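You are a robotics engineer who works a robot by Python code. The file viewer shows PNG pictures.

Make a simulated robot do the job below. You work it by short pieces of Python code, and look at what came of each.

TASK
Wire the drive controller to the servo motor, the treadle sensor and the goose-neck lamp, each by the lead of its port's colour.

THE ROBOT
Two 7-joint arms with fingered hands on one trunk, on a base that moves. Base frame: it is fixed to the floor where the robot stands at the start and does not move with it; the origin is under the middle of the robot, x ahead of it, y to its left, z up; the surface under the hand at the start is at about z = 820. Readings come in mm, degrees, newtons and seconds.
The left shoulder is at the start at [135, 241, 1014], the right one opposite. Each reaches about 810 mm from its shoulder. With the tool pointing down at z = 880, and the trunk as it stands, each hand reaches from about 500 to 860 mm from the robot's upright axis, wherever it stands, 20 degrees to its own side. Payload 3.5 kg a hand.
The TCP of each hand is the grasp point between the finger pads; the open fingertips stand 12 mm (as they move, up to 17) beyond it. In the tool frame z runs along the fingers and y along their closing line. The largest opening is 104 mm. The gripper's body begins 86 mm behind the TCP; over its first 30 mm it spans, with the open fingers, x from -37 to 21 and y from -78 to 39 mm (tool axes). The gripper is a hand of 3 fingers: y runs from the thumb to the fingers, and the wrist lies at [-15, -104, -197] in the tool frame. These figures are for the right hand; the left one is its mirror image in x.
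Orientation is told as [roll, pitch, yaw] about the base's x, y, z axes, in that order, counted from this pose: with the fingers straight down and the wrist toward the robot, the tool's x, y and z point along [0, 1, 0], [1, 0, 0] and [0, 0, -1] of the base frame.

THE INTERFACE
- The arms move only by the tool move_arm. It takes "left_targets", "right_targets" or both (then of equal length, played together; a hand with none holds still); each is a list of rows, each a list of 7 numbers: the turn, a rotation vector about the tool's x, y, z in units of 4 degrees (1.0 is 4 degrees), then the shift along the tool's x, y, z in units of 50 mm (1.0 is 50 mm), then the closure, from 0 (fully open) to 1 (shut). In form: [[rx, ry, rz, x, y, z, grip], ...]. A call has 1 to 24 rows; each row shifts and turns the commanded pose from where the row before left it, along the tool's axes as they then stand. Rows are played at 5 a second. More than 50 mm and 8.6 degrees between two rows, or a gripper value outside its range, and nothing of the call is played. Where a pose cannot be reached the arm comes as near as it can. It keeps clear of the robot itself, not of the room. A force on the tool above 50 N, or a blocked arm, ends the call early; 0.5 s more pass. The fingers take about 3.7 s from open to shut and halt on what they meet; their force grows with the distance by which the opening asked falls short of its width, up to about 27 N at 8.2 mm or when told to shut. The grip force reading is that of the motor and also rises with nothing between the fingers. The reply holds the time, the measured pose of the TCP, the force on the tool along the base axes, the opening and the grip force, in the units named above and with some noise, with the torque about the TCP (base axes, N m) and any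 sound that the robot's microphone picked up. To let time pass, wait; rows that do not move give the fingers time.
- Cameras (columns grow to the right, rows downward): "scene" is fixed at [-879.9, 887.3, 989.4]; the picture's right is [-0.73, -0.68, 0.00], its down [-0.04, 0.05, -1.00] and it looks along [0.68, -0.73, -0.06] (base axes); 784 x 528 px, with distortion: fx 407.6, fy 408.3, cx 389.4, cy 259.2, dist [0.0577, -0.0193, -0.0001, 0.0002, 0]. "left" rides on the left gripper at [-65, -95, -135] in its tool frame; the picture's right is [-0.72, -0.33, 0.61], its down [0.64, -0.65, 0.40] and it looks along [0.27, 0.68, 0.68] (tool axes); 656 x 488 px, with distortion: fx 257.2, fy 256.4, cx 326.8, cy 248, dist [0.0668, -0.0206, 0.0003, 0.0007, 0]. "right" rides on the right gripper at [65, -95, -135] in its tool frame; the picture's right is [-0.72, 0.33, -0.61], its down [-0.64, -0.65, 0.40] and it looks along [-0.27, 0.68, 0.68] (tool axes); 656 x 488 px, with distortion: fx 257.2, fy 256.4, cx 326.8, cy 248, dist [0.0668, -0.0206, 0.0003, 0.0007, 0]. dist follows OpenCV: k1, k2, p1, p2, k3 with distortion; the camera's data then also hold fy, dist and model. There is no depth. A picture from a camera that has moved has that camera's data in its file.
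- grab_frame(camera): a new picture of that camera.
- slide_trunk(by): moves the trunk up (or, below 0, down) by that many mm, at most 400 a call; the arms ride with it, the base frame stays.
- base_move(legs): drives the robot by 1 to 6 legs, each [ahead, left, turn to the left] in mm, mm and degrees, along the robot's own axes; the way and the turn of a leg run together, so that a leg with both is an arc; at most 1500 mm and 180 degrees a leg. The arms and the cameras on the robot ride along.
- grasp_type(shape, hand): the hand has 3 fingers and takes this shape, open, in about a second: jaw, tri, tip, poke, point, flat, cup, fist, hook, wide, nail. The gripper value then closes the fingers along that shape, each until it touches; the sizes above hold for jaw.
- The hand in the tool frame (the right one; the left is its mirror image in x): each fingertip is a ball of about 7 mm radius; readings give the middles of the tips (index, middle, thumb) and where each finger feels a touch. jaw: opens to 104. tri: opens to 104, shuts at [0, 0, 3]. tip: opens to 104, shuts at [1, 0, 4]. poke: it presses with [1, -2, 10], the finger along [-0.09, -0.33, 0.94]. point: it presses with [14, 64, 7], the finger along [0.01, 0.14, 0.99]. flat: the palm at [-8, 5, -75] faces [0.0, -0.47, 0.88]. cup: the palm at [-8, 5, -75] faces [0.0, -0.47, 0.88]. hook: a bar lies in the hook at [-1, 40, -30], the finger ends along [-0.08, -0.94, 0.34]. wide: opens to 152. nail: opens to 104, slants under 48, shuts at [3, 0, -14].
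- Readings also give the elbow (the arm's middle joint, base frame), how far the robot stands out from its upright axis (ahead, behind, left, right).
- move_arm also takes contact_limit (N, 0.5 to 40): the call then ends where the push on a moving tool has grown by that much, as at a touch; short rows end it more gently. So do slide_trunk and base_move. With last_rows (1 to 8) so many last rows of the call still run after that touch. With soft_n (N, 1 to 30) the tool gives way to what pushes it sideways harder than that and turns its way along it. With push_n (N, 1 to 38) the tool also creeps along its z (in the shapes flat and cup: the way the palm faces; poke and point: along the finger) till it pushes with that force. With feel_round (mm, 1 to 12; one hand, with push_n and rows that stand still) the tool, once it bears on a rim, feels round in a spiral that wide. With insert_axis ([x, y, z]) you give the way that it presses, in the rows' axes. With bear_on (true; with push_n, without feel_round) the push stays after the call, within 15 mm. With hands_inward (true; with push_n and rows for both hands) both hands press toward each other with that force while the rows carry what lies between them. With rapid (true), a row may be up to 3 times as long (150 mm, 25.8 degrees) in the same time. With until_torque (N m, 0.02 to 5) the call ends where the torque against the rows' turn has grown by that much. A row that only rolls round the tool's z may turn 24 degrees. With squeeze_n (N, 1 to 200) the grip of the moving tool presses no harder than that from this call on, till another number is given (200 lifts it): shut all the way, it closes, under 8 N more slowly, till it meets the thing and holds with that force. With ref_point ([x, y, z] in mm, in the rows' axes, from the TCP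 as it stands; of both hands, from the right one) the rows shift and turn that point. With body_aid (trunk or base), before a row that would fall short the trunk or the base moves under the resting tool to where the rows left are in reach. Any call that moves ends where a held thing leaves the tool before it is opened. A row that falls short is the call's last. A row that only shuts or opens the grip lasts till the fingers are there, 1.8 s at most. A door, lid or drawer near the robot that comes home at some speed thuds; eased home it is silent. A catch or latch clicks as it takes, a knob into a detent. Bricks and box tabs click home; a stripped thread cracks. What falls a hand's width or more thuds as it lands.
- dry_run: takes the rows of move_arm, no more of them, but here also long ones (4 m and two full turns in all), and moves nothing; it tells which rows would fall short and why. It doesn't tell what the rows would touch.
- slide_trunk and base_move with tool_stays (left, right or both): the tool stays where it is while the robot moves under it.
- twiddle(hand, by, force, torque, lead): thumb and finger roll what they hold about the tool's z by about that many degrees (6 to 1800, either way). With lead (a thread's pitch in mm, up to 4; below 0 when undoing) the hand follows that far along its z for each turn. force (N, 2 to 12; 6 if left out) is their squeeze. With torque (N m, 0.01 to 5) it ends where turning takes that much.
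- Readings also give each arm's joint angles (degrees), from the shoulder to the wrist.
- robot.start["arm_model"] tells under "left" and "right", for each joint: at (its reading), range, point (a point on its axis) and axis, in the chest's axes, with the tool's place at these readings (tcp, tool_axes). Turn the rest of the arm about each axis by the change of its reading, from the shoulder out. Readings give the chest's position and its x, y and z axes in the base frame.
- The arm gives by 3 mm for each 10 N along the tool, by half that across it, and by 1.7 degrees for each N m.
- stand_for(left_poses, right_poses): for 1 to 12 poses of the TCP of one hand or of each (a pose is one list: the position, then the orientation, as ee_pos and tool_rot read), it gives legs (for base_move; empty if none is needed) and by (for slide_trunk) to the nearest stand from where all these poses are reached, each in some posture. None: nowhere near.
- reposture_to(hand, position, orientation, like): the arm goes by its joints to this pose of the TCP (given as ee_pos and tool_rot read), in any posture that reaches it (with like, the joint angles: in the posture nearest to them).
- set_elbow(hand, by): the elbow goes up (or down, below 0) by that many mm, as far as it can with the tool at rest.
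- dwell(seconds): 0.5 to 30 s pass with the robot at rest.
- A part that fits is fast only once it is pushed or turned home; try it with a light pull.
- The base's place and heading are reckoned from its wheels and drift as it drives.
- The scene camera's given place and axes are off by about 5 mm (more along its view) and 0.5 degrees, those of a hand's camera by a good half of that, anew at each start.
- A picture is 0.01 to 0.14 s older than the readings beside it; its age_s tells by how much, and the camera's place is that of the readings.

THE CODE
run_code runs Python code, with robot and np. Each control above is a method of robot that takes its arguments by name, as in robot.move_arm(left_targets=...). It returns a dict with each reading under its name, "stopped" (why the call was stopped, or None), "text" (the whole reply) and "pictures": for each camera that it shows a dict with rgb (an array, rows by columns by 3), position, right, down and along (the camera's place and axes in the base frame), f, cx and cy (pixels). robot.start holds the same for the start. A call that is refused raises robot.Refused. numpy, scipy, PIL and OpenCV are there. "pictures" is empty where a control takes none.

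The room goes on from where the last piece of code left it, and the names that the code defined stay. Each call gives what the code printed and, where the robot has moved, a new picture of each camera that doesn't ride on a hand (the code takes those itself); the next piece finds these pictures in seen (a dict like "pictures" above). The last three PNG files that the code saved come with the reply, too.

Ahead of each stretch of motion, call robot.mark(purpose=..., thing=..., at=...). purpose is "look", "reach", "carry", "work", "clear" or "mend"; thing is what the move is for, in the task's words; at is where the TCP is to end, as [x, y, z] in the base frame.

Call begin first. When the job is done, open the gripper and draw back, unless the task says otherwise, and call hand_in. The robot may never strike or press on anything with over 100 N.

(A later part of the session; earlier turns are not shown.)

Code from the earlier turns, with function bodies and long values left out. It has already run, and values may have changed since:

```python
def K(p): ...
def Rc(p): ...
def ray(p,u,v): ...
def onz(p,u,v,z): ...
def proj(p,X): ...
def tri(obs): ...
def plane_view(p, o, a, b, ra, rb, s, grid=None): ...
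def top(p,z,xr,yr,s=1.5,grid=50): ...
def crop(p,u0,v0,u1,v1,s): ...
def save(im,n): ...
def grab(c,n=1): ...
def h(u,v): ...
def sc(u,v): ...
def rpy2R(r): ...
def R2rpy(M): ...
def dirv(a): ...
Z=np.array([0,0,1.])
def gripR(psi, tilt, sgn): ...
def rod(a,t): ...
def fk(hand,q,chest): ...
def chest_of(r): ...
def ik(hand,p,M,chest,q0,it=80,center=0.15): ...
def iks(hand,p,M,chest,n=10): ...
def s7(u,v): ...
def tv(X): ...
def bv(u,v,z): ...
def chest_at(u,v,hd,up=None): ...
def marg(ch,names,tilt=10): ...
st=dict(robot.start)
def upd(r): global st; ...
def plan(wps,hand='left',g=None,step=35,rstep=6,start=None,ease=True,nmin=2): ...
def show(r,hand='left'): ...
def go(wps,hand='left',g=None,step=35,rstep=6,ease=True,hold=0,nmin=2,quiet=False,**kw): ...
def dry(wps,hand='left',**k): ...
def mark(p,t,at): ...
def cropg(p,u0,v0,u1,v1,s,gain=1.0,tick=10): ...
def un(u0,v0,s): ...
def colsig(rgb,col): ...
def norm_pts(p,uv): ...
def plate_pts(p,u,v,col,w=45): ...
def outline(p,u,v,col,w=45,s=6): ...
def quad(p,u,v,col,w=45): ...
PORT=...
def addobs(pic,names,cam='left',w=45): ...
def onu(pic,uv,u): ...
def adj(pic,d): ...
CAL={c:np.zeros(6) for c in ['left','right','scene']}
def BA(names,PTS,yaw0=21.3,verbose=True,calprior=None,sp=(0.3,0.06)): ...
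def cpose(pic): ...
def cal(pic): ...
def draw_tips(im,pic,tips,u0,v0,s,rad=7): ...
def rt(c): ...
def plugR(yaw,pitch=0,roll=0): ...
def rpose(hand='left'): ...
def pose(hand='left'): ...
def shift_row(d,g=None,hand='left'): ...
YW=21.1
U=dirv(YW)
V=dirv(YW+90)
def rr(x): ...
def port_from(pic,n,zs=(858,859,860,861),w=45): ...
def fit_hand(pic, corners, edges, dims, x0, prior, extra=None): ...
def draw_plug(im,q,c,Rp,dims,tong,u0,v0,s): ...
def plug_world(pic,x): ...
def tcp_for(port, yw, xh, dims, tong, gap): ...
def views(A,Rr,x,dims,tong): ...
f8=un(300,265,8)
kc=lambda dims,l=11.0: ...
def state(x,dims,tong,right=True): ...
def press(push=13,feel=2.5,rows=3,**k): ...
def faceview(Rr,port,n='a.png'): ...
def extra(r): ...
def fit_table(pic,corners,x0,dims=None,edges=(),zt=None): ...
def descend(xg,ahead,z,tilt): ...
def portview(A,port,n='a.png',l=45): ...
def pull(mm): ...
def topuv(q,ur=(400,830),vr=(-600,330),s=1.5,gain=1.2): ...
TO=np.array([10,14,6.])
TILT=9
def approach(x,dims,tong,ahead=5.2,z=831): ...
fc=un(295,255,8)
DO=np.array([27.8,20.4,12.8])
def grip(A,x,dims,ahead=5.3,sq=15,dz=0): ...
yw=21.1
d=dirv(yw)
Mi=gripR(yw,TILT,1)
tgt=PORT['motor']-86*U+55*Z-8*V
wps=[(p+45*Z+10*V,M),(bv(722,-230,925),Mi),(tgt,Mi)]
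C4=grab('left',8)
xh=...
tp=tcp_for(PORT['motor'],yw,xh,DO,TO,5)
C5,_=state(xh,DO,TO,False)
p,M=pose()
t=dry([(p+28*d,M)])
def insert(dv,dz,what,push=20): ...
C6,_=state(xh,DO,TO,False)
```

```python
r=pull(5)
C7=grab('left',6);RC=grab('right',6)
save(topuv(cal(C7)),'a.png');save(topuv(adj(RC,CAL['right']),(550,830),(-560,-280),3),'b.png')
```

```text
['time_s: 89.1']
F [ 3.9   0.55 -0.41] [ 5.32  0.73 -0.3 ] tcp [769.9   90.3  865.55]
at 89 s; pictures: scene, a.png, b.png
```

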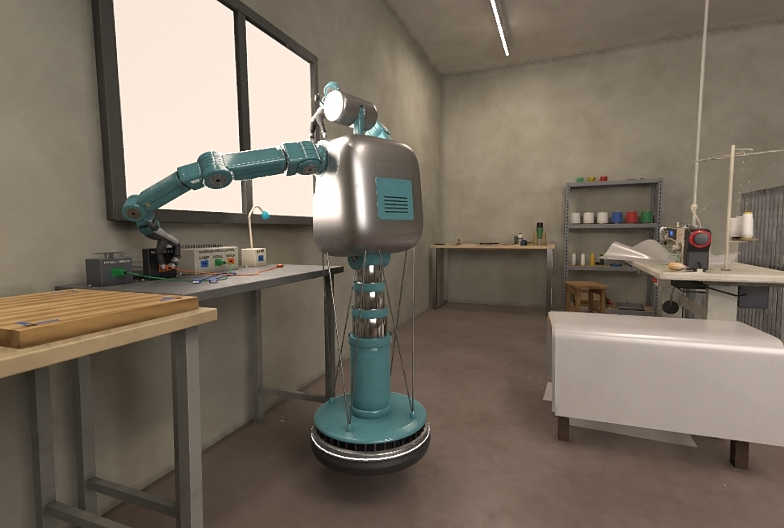

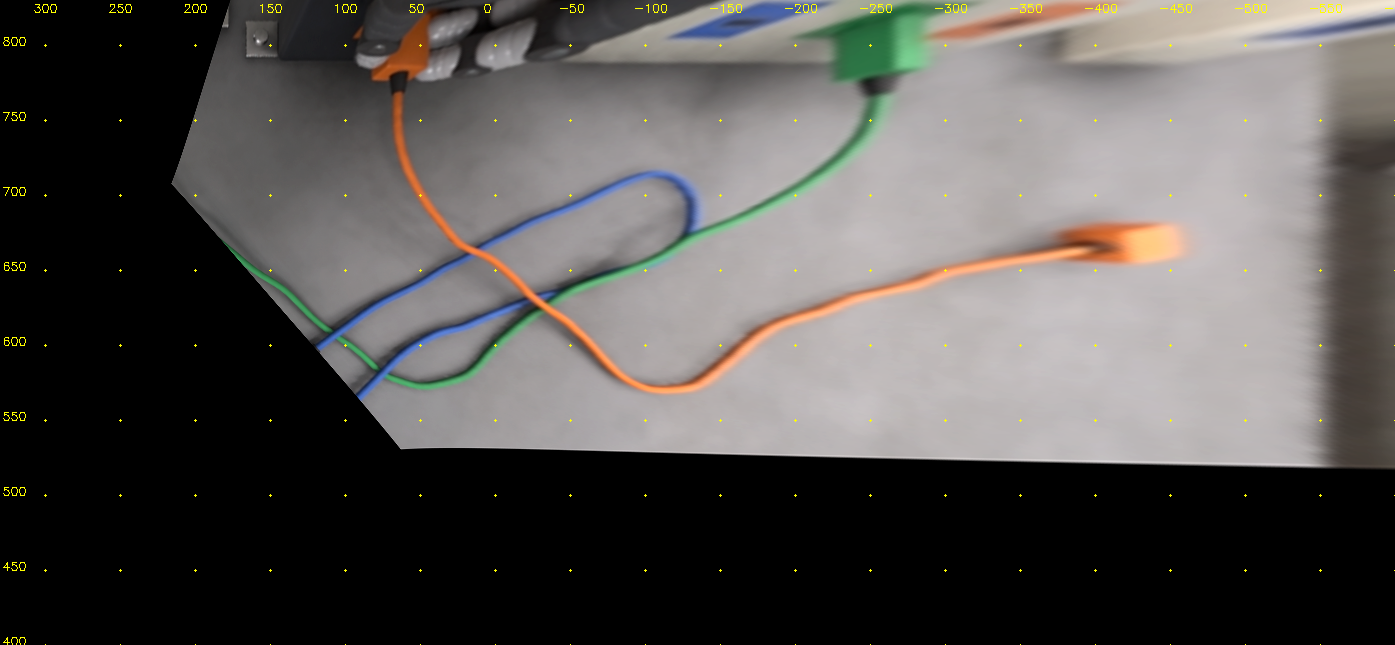

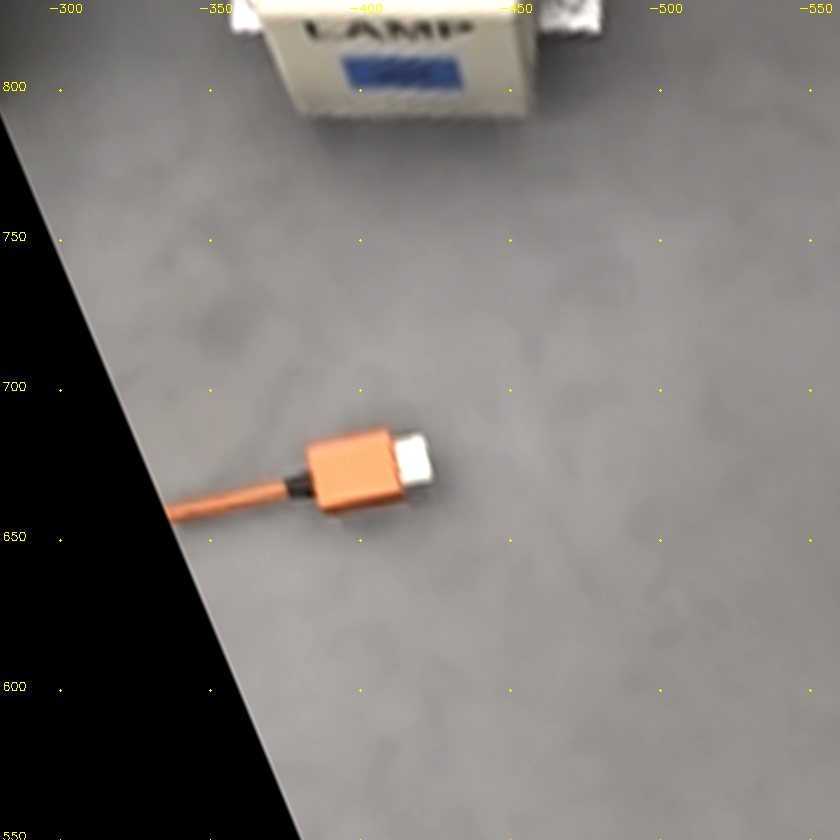

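```python
o2=bv(672,-400,826.3);a2=-80+YW
pg=o2-5.3*dirv(a2)+6.5*Z;Mg=gripR(a2,TILT,1)
p,M=pose()
wps=[(p-20*U+42*Z,gripR(yw,TILT,1)),(bv(690,-200,930),gripR(-20,TILT,1)),(pg+45*Z,Mg)]
print(dry(wps+[(pg-2*Z,Mg)]))
q,e,m=ik('left',pg,Mg,chest_of(st),[74.8, 37.0, -98.9, 71.6, 120.6, -45.4, -87.7]);print(q,e,m);print([tv(x) for x in fk('left',q,chest_of(st))[2]])
print([tv(tri([(cal(C4),*h(*a)),(adj(RC,CAL['right']),*h(*b))])[0]) for a,b in [((437,317),(209,461)),((258,230),(221,378))]])
```

```text
every row is in reach
left fingertips at the last pose, as now bent (base frame): [[752.0, -130.0, 828.0], [760.0, -145.0, 830.0], [781.0, -120.0, 830.0]]
[  64.99   20.29  -71.96   51.61  100.21  -88.07 -123.  ] 3.7040258997851044e-13 26.934190168716796
[array([ 301.53, -179.09, 1244.8 ]), array([ 329.99, -118.44, 1244.78]), array([ 409.45, -121.01, 1201.56]), array([ 595.41, -155.74, 1103.53]), array([ 664.85, -209.76, 1071.45]), array([ 771.2 , -360.84, 1030.  ]), array([ 739.78, -373.39,  986.57])]
[array([ 840.71, -418.81,  908.68]), array([ 847.11, -419.19, 1062.62])]
at 89 s; pictures: scene
```

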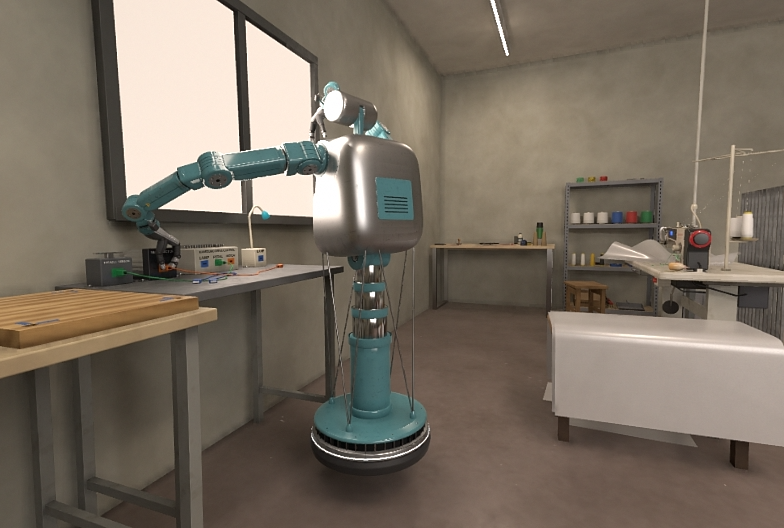

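```python
def release(what,g=0.63):
    p,M=pose();mark('clear',what,p-20*U+42*Z)
    r=upd(robot.move_arm(left_targets=[shift_row(1.7*d),shift_row(1.7*d),shift_row(0*d,g)]));extra(r);print(r['left_opening'])
    return pose()
p,M=release('orange lead')
mark('reach','orange lead, second plug',pg)
r=go([(p-20*U+42*Z,gripR(yw,TILT,1)),(bv(685,-190,930),gripR(-20,TILT,1)),(pg+40*Z+8*V,Mg)],step=30)
D1=grab('left',8);RC=grab('right',4)
save(cropg(D1,0,0,656,488,2,1.0),'a.png');save(cropg(RC,0,150,220,380,4,1.1),'b.png')
save(cropg(D1,325,265,405,345,10,1.0),'c.png')
```

```text
['time_s: 90.8']
38.1
stopped None t 95.4
   left_ee_pos [765.0, -119.3, 874.7]
   left_tool_rot [9.4, -0.1, -148.8]
   left_ft_force [0.2, 0.2, 0.3]
   left_ft_torque [0.0, 0.0, -0.01]
   left_opening 38.1
   left_finger_force 0.0
   left_fingertips [[-5.3, 25.7, 4.5], [10.8, 26.6, 4.4], [0.3, -27.1, 2.8]]
   left_joint angles [73.7, 26.7, -84.4, 61.2, 112.8, -84.1, -119.1]
   left_elbow [621.6, 99.7, 1146.5]
   left joints allow a turn about the tool's z of [80.0, -80.0]
   uvz [ 670.76 -386.7   874.7 ]
at 95 s; pictures: scene, a.png, b.png, c.png
```

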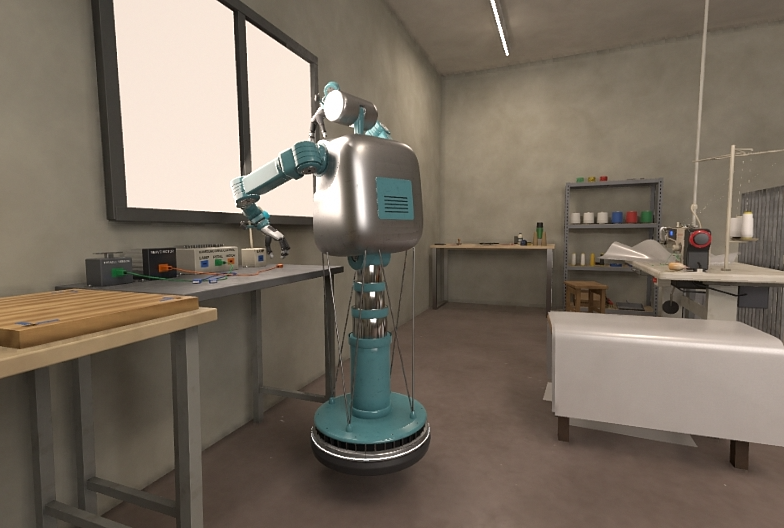

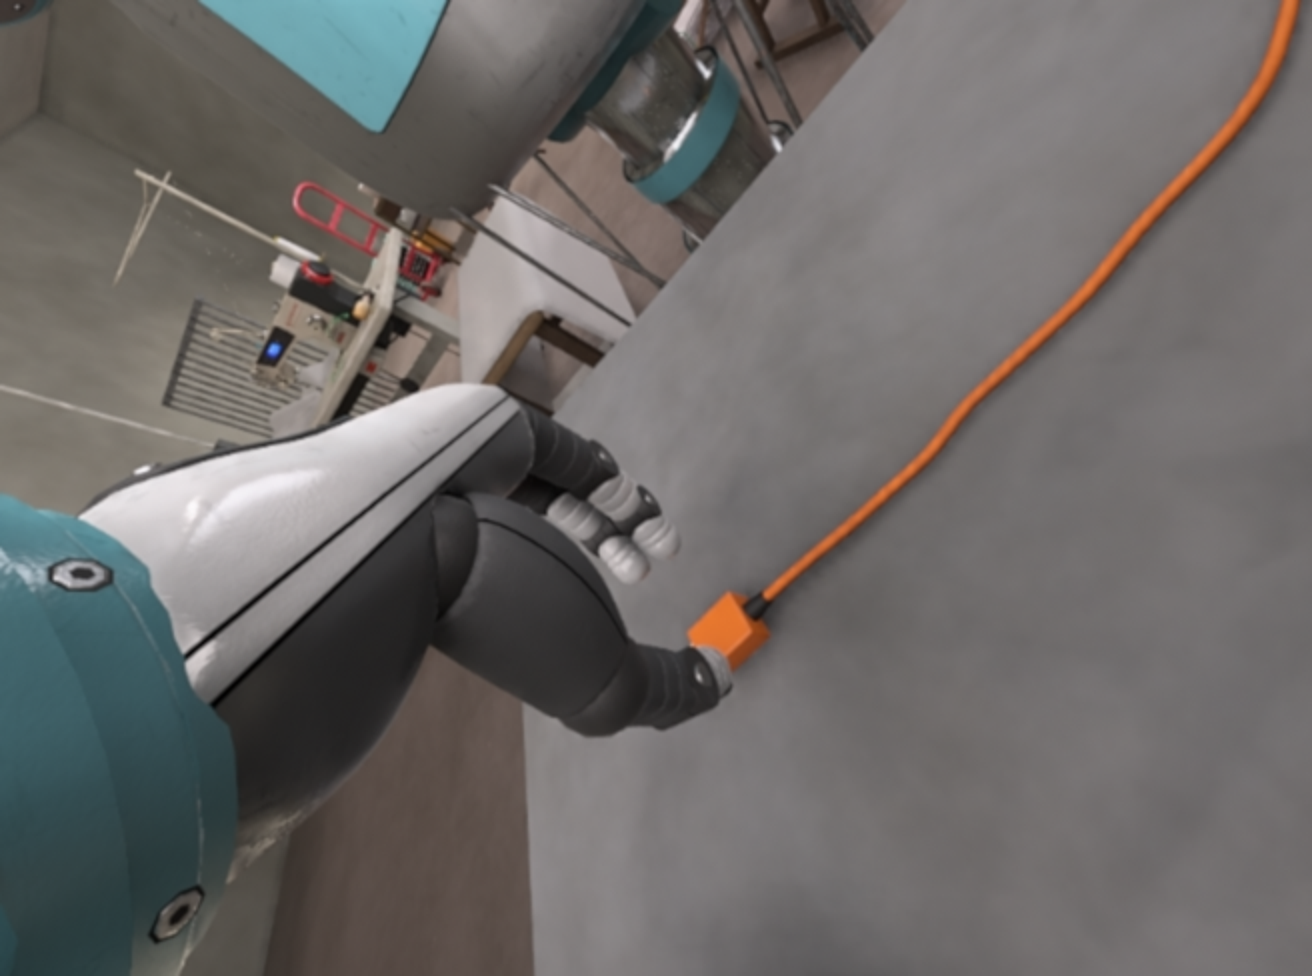

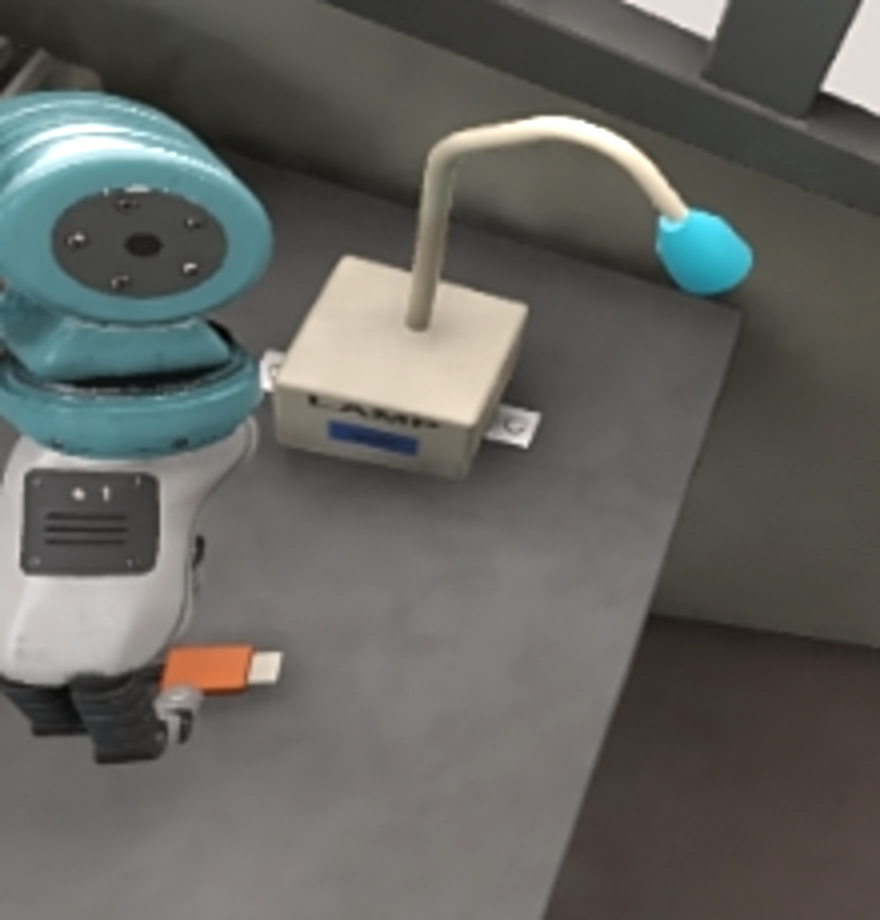

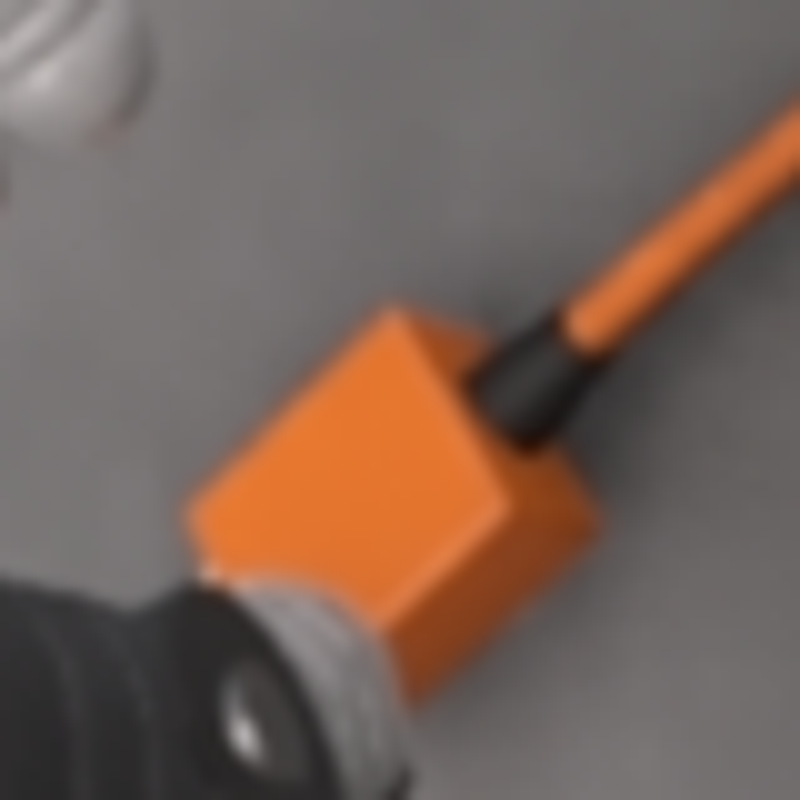

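```python
fb=un(325,265,10);ZT=820.1
cs={(-1,-1,1):fb(396,296),(-1,1,1):fb(512,503),(1,-1,1):fb(176,515),(-1,1,-1):fb(612,525),kc(DO):fb(585,333)}
x=fit_table(D1,cs,[*o2[:2],a2],DO,[((-1,1,1),(1,1,1),fb(385,632))]);print(cpose(D1)[0])
def approach(x,dims,tong,ahead=5.2,z=831):
    A=descend(x,ahead,z,TILT)
    c=np.r_[x[:2],ZT+dims[2]/2]
    save(np.hstack([cropg(A,295,255,385,345,8,1.2),draw_plug(cropg(A,295,255,385,345,8,1.2),cal(A),c,plugR(x[2]),dims,tong,295,255,8)]),'b.png')
    print(plugR(x[2]).T@(c-cpose(A)[0]));return A
D2=approach(x,DO,TO)
```

```text
on table [ 767.73 -133.43  -56.92] res [-0.33  0.87 -0.09  0.14  0.94 -0.05 -0.39  0.18  0.43 -0.67 -0.56]
[ 764.03 -118.36  875.96]
stopped stopped in row 12 (left hand): the force on the tool changed by as much as was asked; the commanded pose now lies on the row's line, as far along as the tool got t 98.5
   left_ee_pos [767.1, -131.1, 832.9]
   left_tool_rot [8.6, 0.2, -147.2]
   left_ft_force [0.5, -0.4, 0.2]
   left_ft_torque [0.01, 0.02, 0.0]
   left_opening 38.1
   left_finger_force 0.0
   left_fingertips [[-5.3, 25.7, 4.5], [10.8, 26.6, 4.4], [0.3, -27.1, 2.8]]
   left_touch [[-10.0, 27.7, 12.5], None, None]
   left_joint angles [69.9, 22.0, -84.3, 53.4, 110.5, -81.7, -121.8]
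   left_elbow [619.2, 78.0, 1121.3]
   left joints allow a turn about the tool's z of [70.0, -70.0]
   uvz [ 668.47 -398.46  832.9 ]
  * stopped in row 12 (left hand) the force on the tool changed by as much as was asked; the commanded pose now lies on the row's line, as far along as the tool got
[ 766.49 -129.04  833.89] [   8.74    0.15 -147.17] aim [ 764.89 -129.07  831.  ]
[ 4.35 -1.36 -7.39]
at 99 s; pictures: scene, b.png
```

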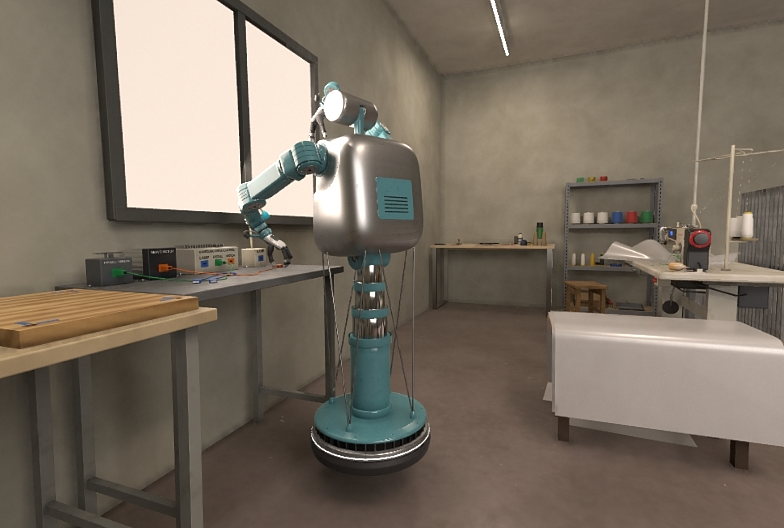

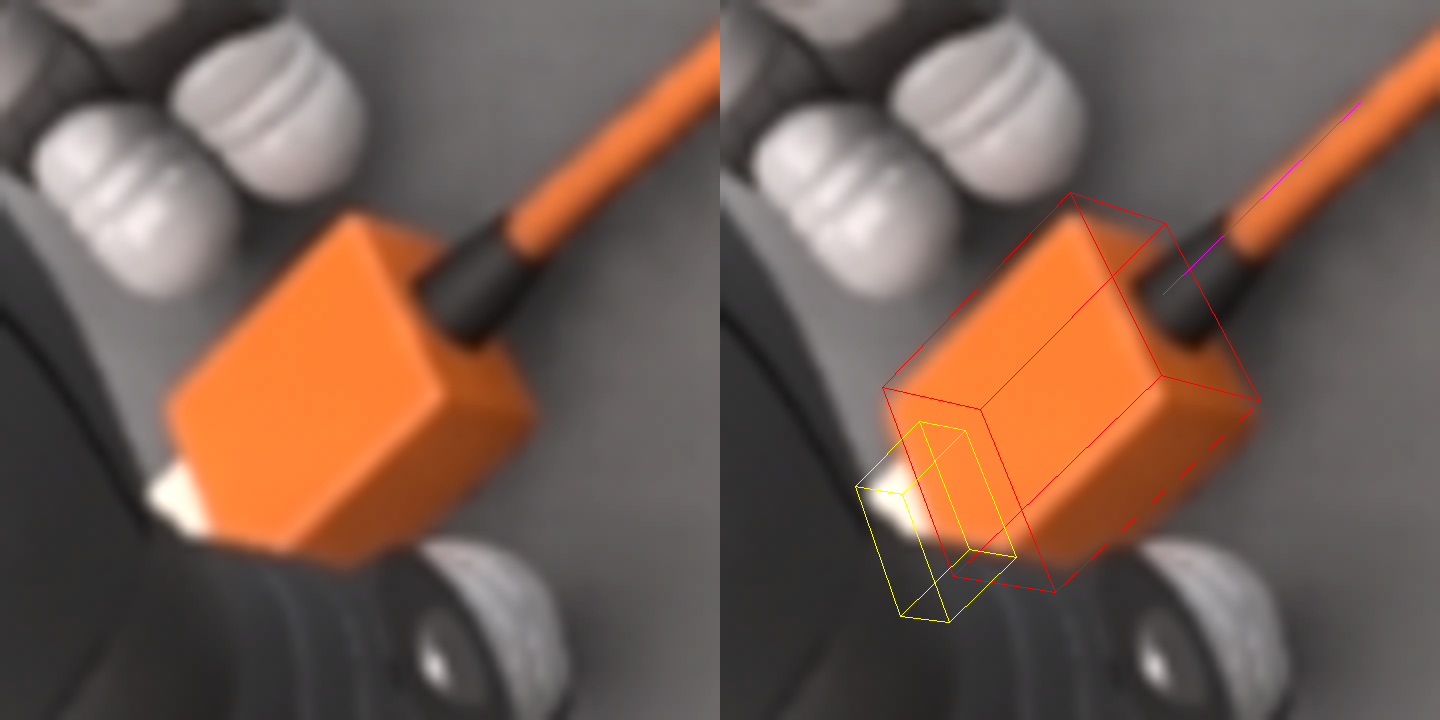

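```python
cs={(-1,-1,1):fc(352,205),(-1,1,1):fc(446,396),(1,-1,1):fc(158,408),(-1,1,-1):fc(545,420),kc(DO):fc(524,238)}
x=fit_table(D2,cs,x,DO,[((-1,1,1),(1,1,1),fc(292,548))],zt=cpose(D2)[0][2]-13.1)
ok=grip(D2,x,DO)
PORT['cm']=bv(792.5,-232,858.3)
if ok:
    p,M=pose();tgt=PORT['cm']-86*U+55*Z-10*V
    mark('carry','orange lead to the drive controller',PORT['cm']-34*U+7*Z)
    r=go([(p+35*Z+12*V,gripR(-50,TILT,1)),(tgt,Mi)],step=22,rstep=6.5,hold=1)
D3=grab('left',8);print(tv(cpose(D3)[0]),R2rpy(cpose(D3)[1]))
save(cropg(D3,0,0,656,488,2,1.2),'a.png')
views(D3,None,np.array([5.3,.5,-6.7,0,0,0]),DO,TO)
ce=port_from(D3,'cm',zs=(857,858,859),w=32)
```

```text
on table [ 769.79 -132.55  -56.6 ] res [-0.21  0.74 -0.33  0.12  0.33  0.07 -0.19  0.24  0.7  -0.86 -0.38]
plug from tcp [ 4.74  0.82 -7.39]
stopped None t 100.5
   left_ee_pos [767.5, -131.1, 833.4]
   left_tool_rot [8.7, 0.3, -147.1]
   left_ft_force [0.9, -0.5, 2.4]
   left_mean force [-0.4, -0.12, 1.45]
   left_ft_torque [-0.02, 0.03, -0.01]
   left_opening 13.5
   left_finger_force 15.2
   left_fingertips [[-7.3, 11.2, 5.3], [11.6, 12.1, 3.6], [0.1, -19.2, 2.9]]
   left_touch [[-6.8, 7.9, 4.8], [11.3, 7.8, 4.6], [-0.5, -14.2, 2.4]]
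   left_joint angles [69.9, 22.0, -84.3, 53.5, 110.5, -81.7, -121.8]
   left_elbow [619.2, 78.0, 1121.3]
   left joints allow a turn about the tool's z of [70.0, -70.0]
   uvz [ 668.85 -398.61  833.4 ]
  * right_mean force [-0.03, -0.09, 0.11]
stopped None t 104.1
   left_ee_pos [745.1, 29.3, 912.4]
   left_tool_rot [9.1, -0.2, -68.6]
   left_ft_force [0.1, 0.2, -0.5]
   left_ft_torque [0.03, -0.04, 0.01]
   left_opening 13.3
   left_finger_force 14.9
   left_fingertips [[-5.1, 11.8, 4.0], [10.8, 12.4, 3.5], [-1.3, -18.3, 3.3]]
   left_touch [[-4.9, 7.1, 3.8], [11.3, 7.2, 3.9], [-1.3, -14.5, 2.8]]
   left_joint angles [65.3, 72.3, -80.7, 108.7, 89.9, -38.3, -38.7]
   left_elbow [474.9, 278.7, 1189.8]
   left joints allow a turn about the tool's z of [170.0, -170.0]
   uvz [ 705.69 -240.9   912.4 ]
[ 706.79 -239.19  911.63] [  9.22  -0.22 -68.61]
cm 857 [ 795.11 -229.84   20.83   36.38   25.66] 0.04
cm 858 [ 794.13 -229.35   20.83   36.18   25.52] 0.04
cm 859 [ 793.15 -228.87   20.83   35.97   25.37] 0.04
at 104 s; pictures: scene, a.png, b.png
```

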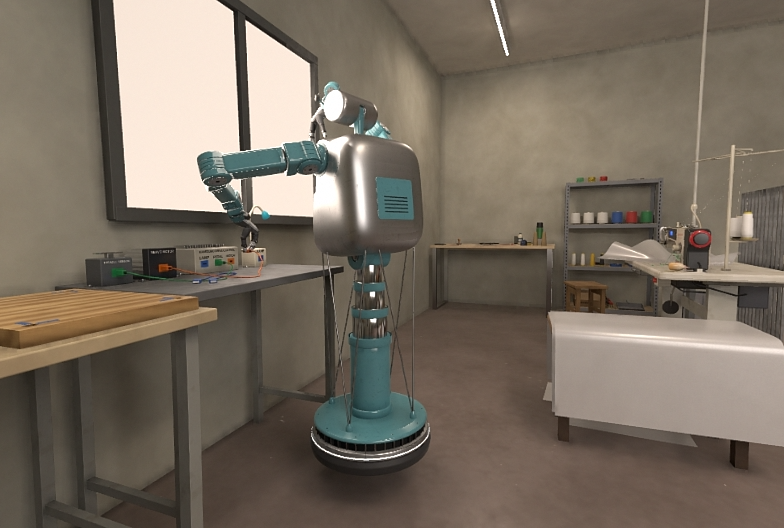

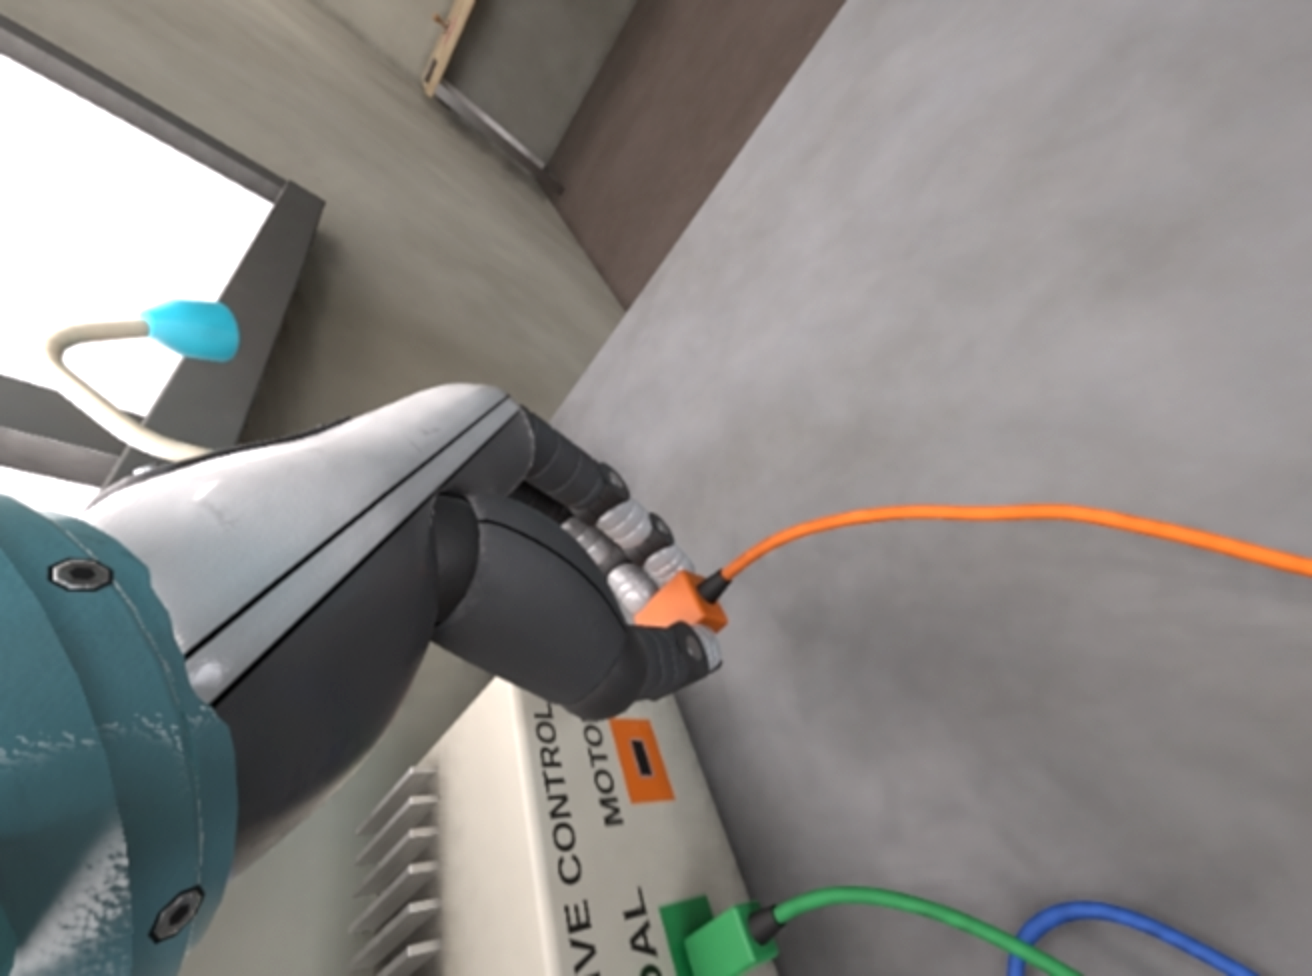

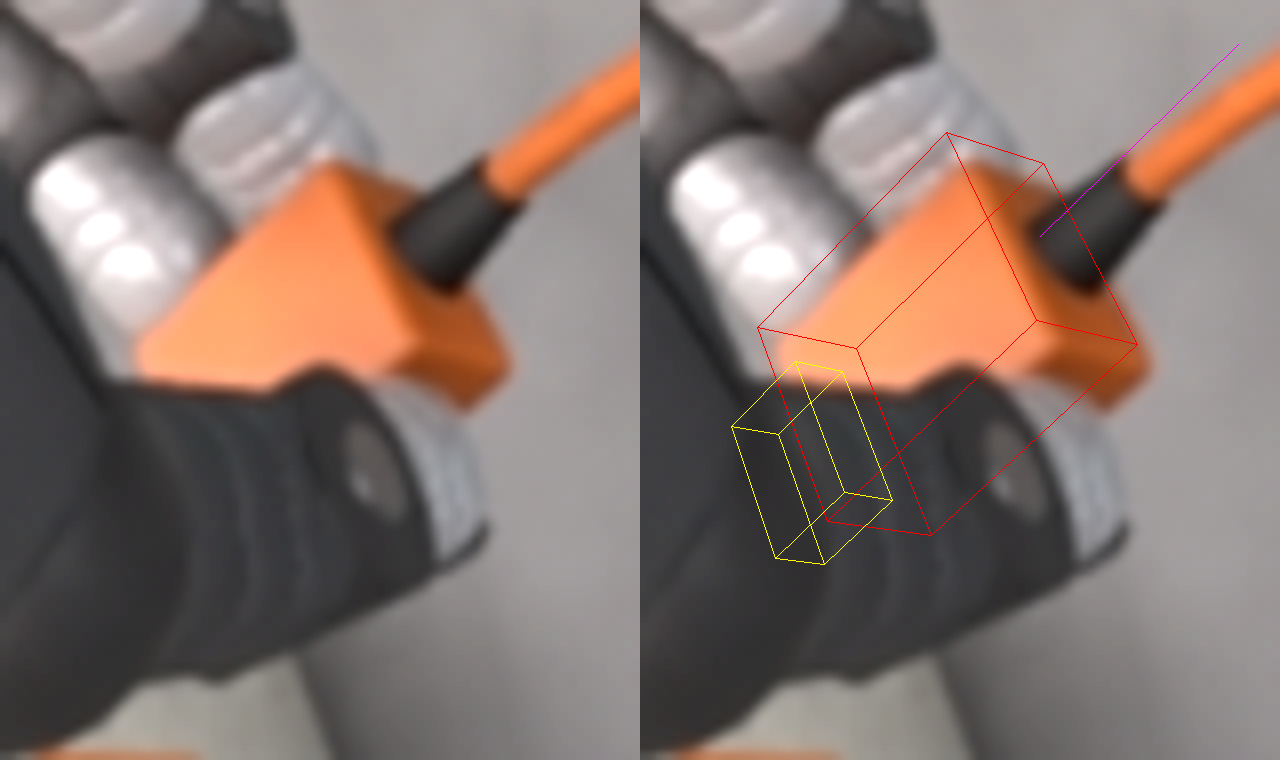

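```python
xh=fit_hand(D3,{(-1,-1,1):f8(329,154),(-1,1,1):f8(422,346),(-1,1,-1):f8(516,368),(1,-1,1):f8(131,348),kc(DO):f8(504,181)},[],DO,[4.7,3.6,-6.7,-.5,0,0],[1.5,.7,.7,1.5,1.5,1.5])
PORT['cm']=bv(794.0,-229.3,858.1);yw=21.0;d=dirv(yw)
xh[5]*=0.5
tp=tcp_for(PORT['cm'],yw,xh,DO,TO,5.5);print(tv(tp[0]))
r=go([tp],step=14,hold=2)
D4,_=state(xh,DO,TO,False);portview(D4,PORT['cm'],l=95)
```

```text
in hand [ 4.81  3.3  -7.02 -0.32  0.62 -0.38] sd [0.37 0.39 0.51 0.54 0.79 0.91] res [-1.01 -0.06 -0.87  0.16  0.81  0.77 -0.09 -0.01  1.09 -0.83]
[ 759.88 -232.6   865.17]
stopped None t 106.2
   left_ee_pos [791.3, 54.1, 864.5]
   left_tool_rot [8.3, 0.1, -68.8]
   left_ft_force [-0.4, -0.8, 0.0]
   left_mean force [-0.21, 0.22, -0.25]
   left_ft_torque [-0.01, 0.0, 0.01]
   left_opening 12.8
   left_finger_force 14.7
   left_fingertips [[-4.1, 10.4, 3.2], [10.8, 12.4, 3.5], [-0.2, -19.2, 3.0]]
   left_touch [[-4.9, 6.7, 4.0], [10.8, 6.9, 3.6], [-0.1, -13.7, 2.8]]
   left_joint angles [64.4, 63.8, -82.3, 89.2, 103.0, -38.1, -57.1]
   left_elbow [504.9, 255.3, 1163.6]
   left joints allow a turn about the tool's z of [140.0, -10.0]
   uvz [ 757.72 -234.39  864.5 ]
  * right_mean force [0.07, 0.05, -0.01]
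tcp [ 758.66 -234.35  864.56] tip [ 787.28 -231.13  857.43] F uvz [-0.12  0.28 -0.25]
at 106 s; pictures: scene, b.png, a.png
```

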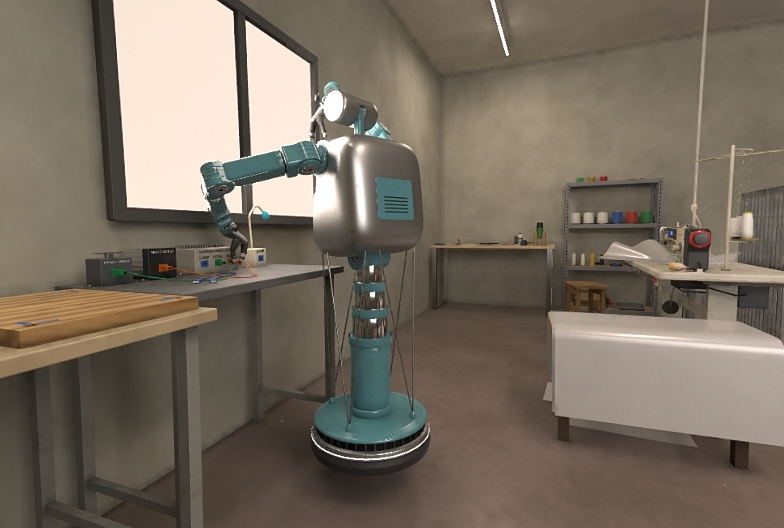

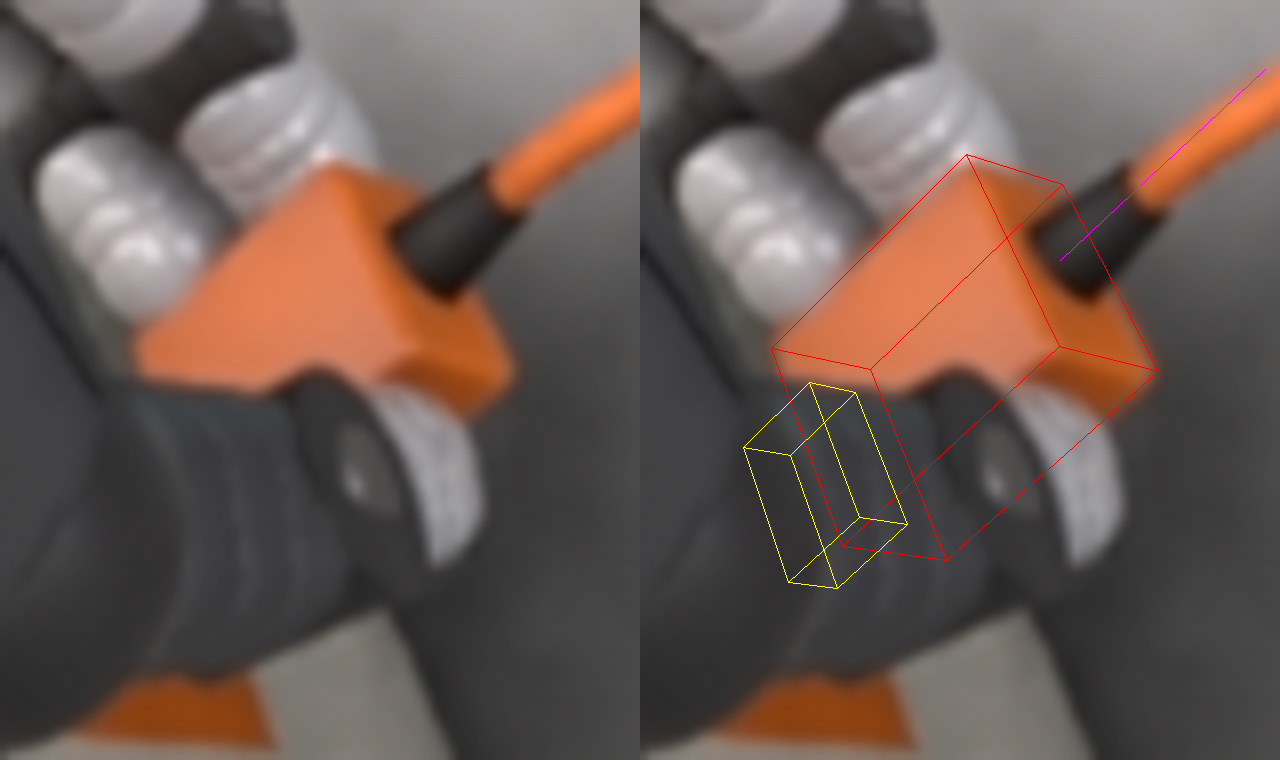

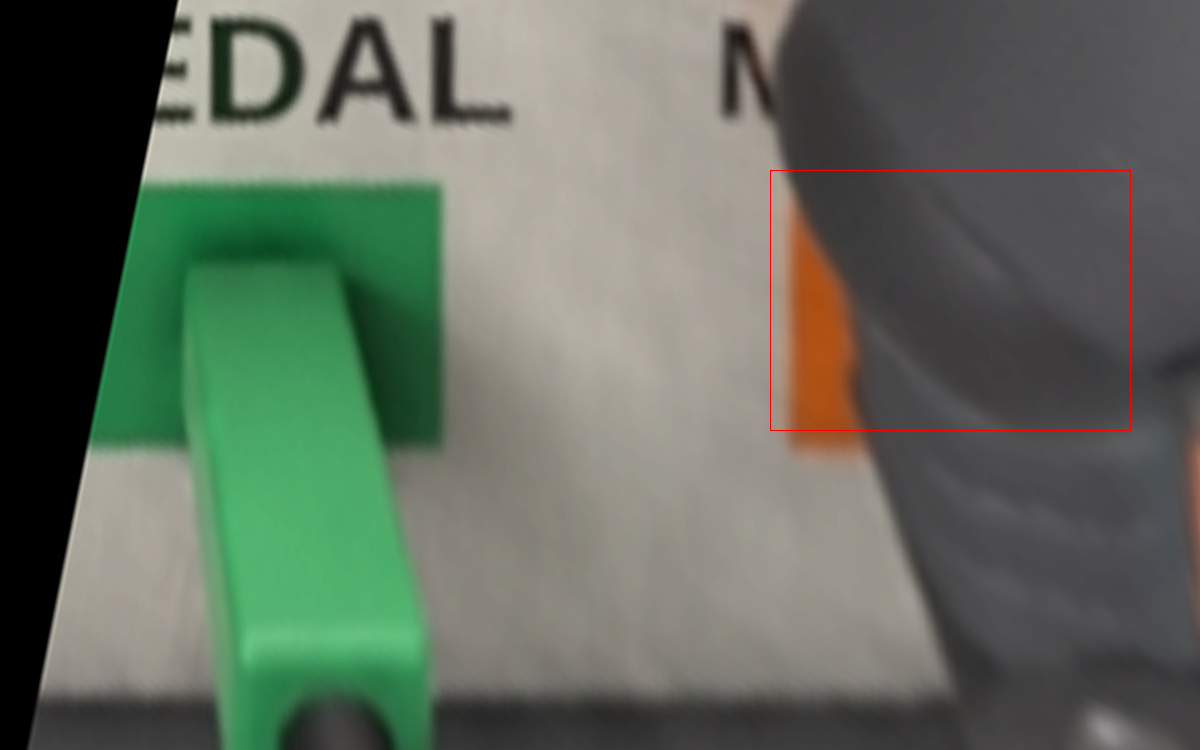

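```python
def insert(dv,dz,what,push=20,dt=0.,dyaw=0.):
    mark('work',what,pose()[0]+14*d)
    dz-=29*np.radians(dt);dv-=29*np.radians(dyaw)
    a=shift_row(1.2*d+dv/2*V+dz/2*Z);a[:3]=[float(x) for x in rpose()[1].T@(-V*dt+Z*dyaw)/2/4]
    r=upd(robot.move_arm(left_targets=[a]*2+[shift_row(1.2*d)]*4,contact_limit=4));extra(r);print(tv(pose()[0]),tv(np.array(r['left_ee_pos'])),r['left_tool_rot'],tv(np.array(r['left_ft_force'])))
    return press(push=push,feel=2.5,squeeze_n=18)
r=insert(1.0,0.4,'orange lead into the drive controller',dt=1.4)
D5,_=state(xh,DO,TO,False)
if 'snap' in str(r.get('heard')): r=pull(5)
```

```text
['time_s: 107.9', "stopped in row 6 (left hand): the force on the tool changed by as much as was asked; the commanded pose now lies on the row's line, as far along as the tool got"]
[ 762.45 -233.09  864.67] [ 761.56 -235.01  865.2 ] [9.5, 0.5, -68.8] [-0.17  0.39  0.5 ]
stopped stopped in row 3 (left hand): it sank and bears again, or is held from two sides; the commanded pose is now the measured one t 122.8
   left_ee_pos [806.1, 59.4, 868.1]
   left_tool_rot [7.3, 0.0, -69.1]
   left_ft_force [-8.1, -1.6, -0.3]
   left_mean force [-5.28, -1.9, 0.14]
   left_ft_torque [0.0, -0.05, -0.07]
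   left_opening 12.0
   left_finger_force 17.9
   left_fingertips [[-7.2, 11.2, 4.8], [11.6, 12.4, 3.4], [-2.5, -18.7, 3.1]]
   left_touch [[-7.0, 7.1, 5.3], [11.9, 8.0, 3.3], [-2.5, -14.3, 2.6]]
   left_joint angles [63.1, 61.6, -78.1, 83.9, 105.5, -42.5, -61.3]
   left_elbow [513.6, 246.7, 1155.3]
   left joints allow a turn about the tool's z of [130.0, -20.0]
   uvz [ 773.44 -234.78  868.1 ]
  * right_mean force [-0.03, 0.04, -0.01]
  * the left tool went since the first touch [9.6, 3.9, 2.9]
  * heard snap
  * stopped in row 3 (left hand) it sank and bears again, or is held from two sides; the commanded pose is now the measured one
['time_s: 122.8', "left joints allow a turn about the tool's z of: [130.0, -20.0]", 'the left tool went since the first touch: [9.6, 3.9, 2.9]', 'heard: snap', 'stopped in row 3 (left hand): it sank and bears again, or is held from two sides; the commanded pose is now the measured one']
tcp [ 773.59 -233.47  866.19] tip [ 802.13 -230.44  858.69] F uvz [-5.61  0.13  0.14]
['time_s: 124.0']
F [1.75 1.64 1.33] [2.63 2.09 1.5 ] tcp [ 773.04 -233.4   866.33]
at 124 s; pictures: scene, b.png
```

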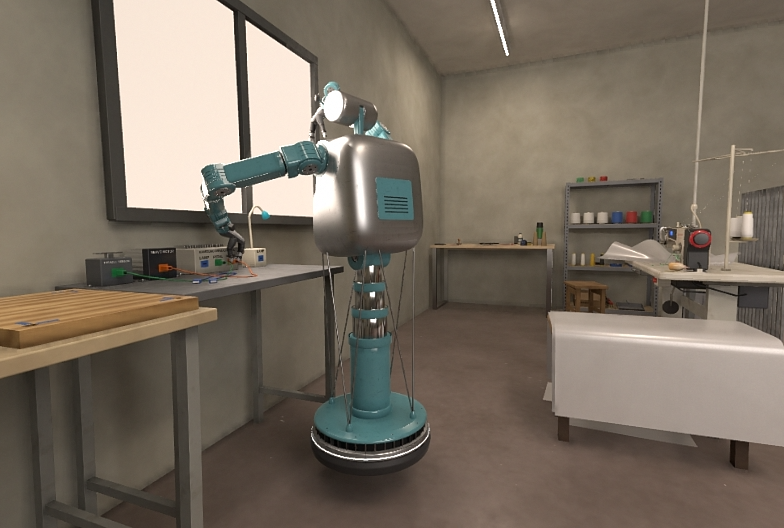

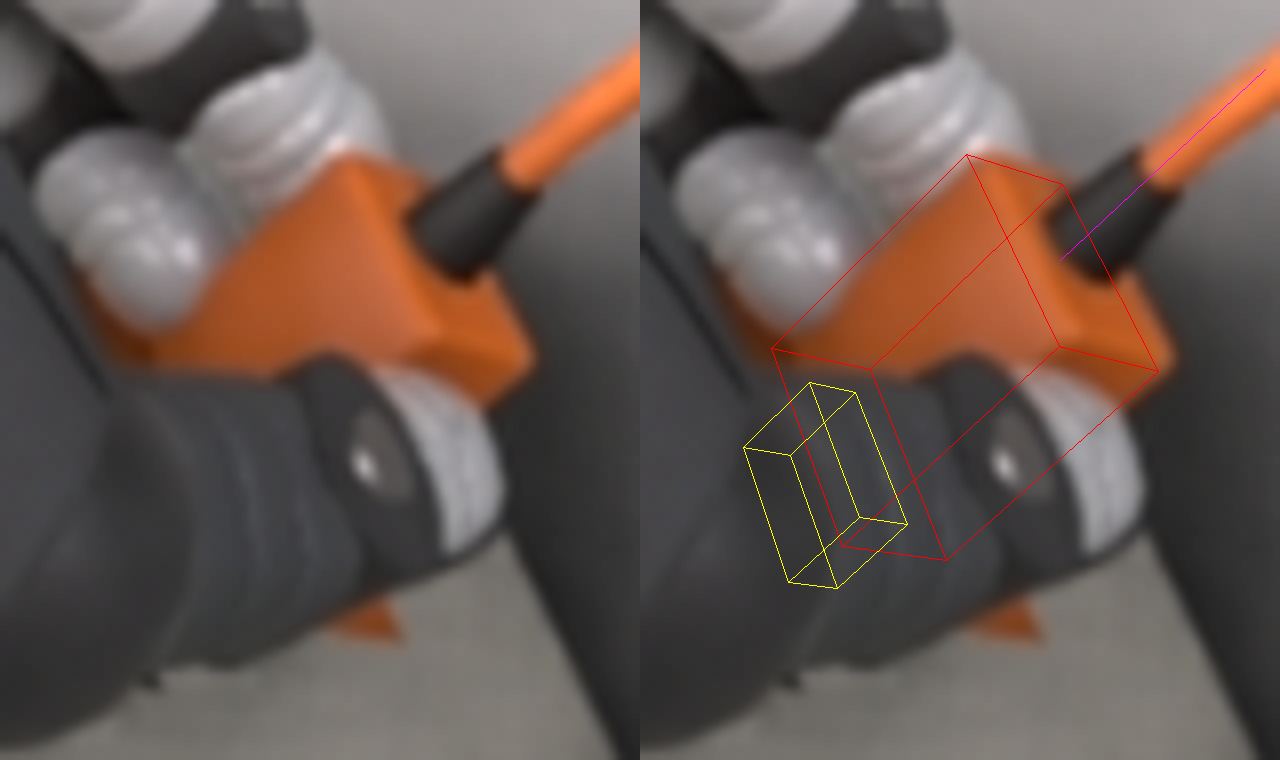

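```python
TILT=7
b1=bv(584,135,825.4);a1=137.5
pg=b1-5.3*dirv(a1)+7.5*Z;Mg=gripR(a1,TILT,1)
p,M=pose()
mk=lambda p:[(p-20*U+42*Z,gripR(yw,8,1)),(bv(660,-50,935),gripR(80,TILT,1)),(pg+42*Z,Mg)]
t=dry(mk(p)+[(pg-2*Z,Mg)]);print(t)
if t.startswith('every'):
    p,M=release('orange lead',0.61)
    mark('reach','blue lead',pg)
    r=go(mk(p),step=32,rstep=6.5)
E1=grab('left',8)
save(cropg(E1,0,0,656,488,2,1.0),'a.png')
save(cropg(E1,325,270,415,360,9,1.1),'c.png');save(topuv(cal(E1)),'b.png')
```

```text
every row is in reach
left fingertips at the last pose, as now bent (base frame): [[510.0, 337.0, 828.0], [498.0, 349.0, 832.0], [486.0, 318.0, 830.0]]
['time_s: 126.1']
44.5
stopped None t 130.9
   left_ee_pos [500.3, 331.0, 876.5]
   left_tool_rot [7.0, 0.3, 47.6]
   left_ft_force [-0.1, -1.0, -0.5]
   left_ft_torque [0.02, 0.0, -0.04]
   left_opening 41.6
   left_finger_force 0.0
   left_fingertips [[-5.7, 27.2, 3.3], [10.3, 26.7, 4.3], [0.4, -29.3, 3.0]]
   left_joint angles [81.3, 121.5, -123.6, 128.0, 14.9, -50.7, 95.4]
   left_elbow [229.4, 284.6, 1263.2]
   left joints allow a turn about the tool's z of [340.0, -100.0]
   uvz [585.92 128.7  876.5 ]
at 131 s; pictures: scene, a.png, c.png, b.png
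```

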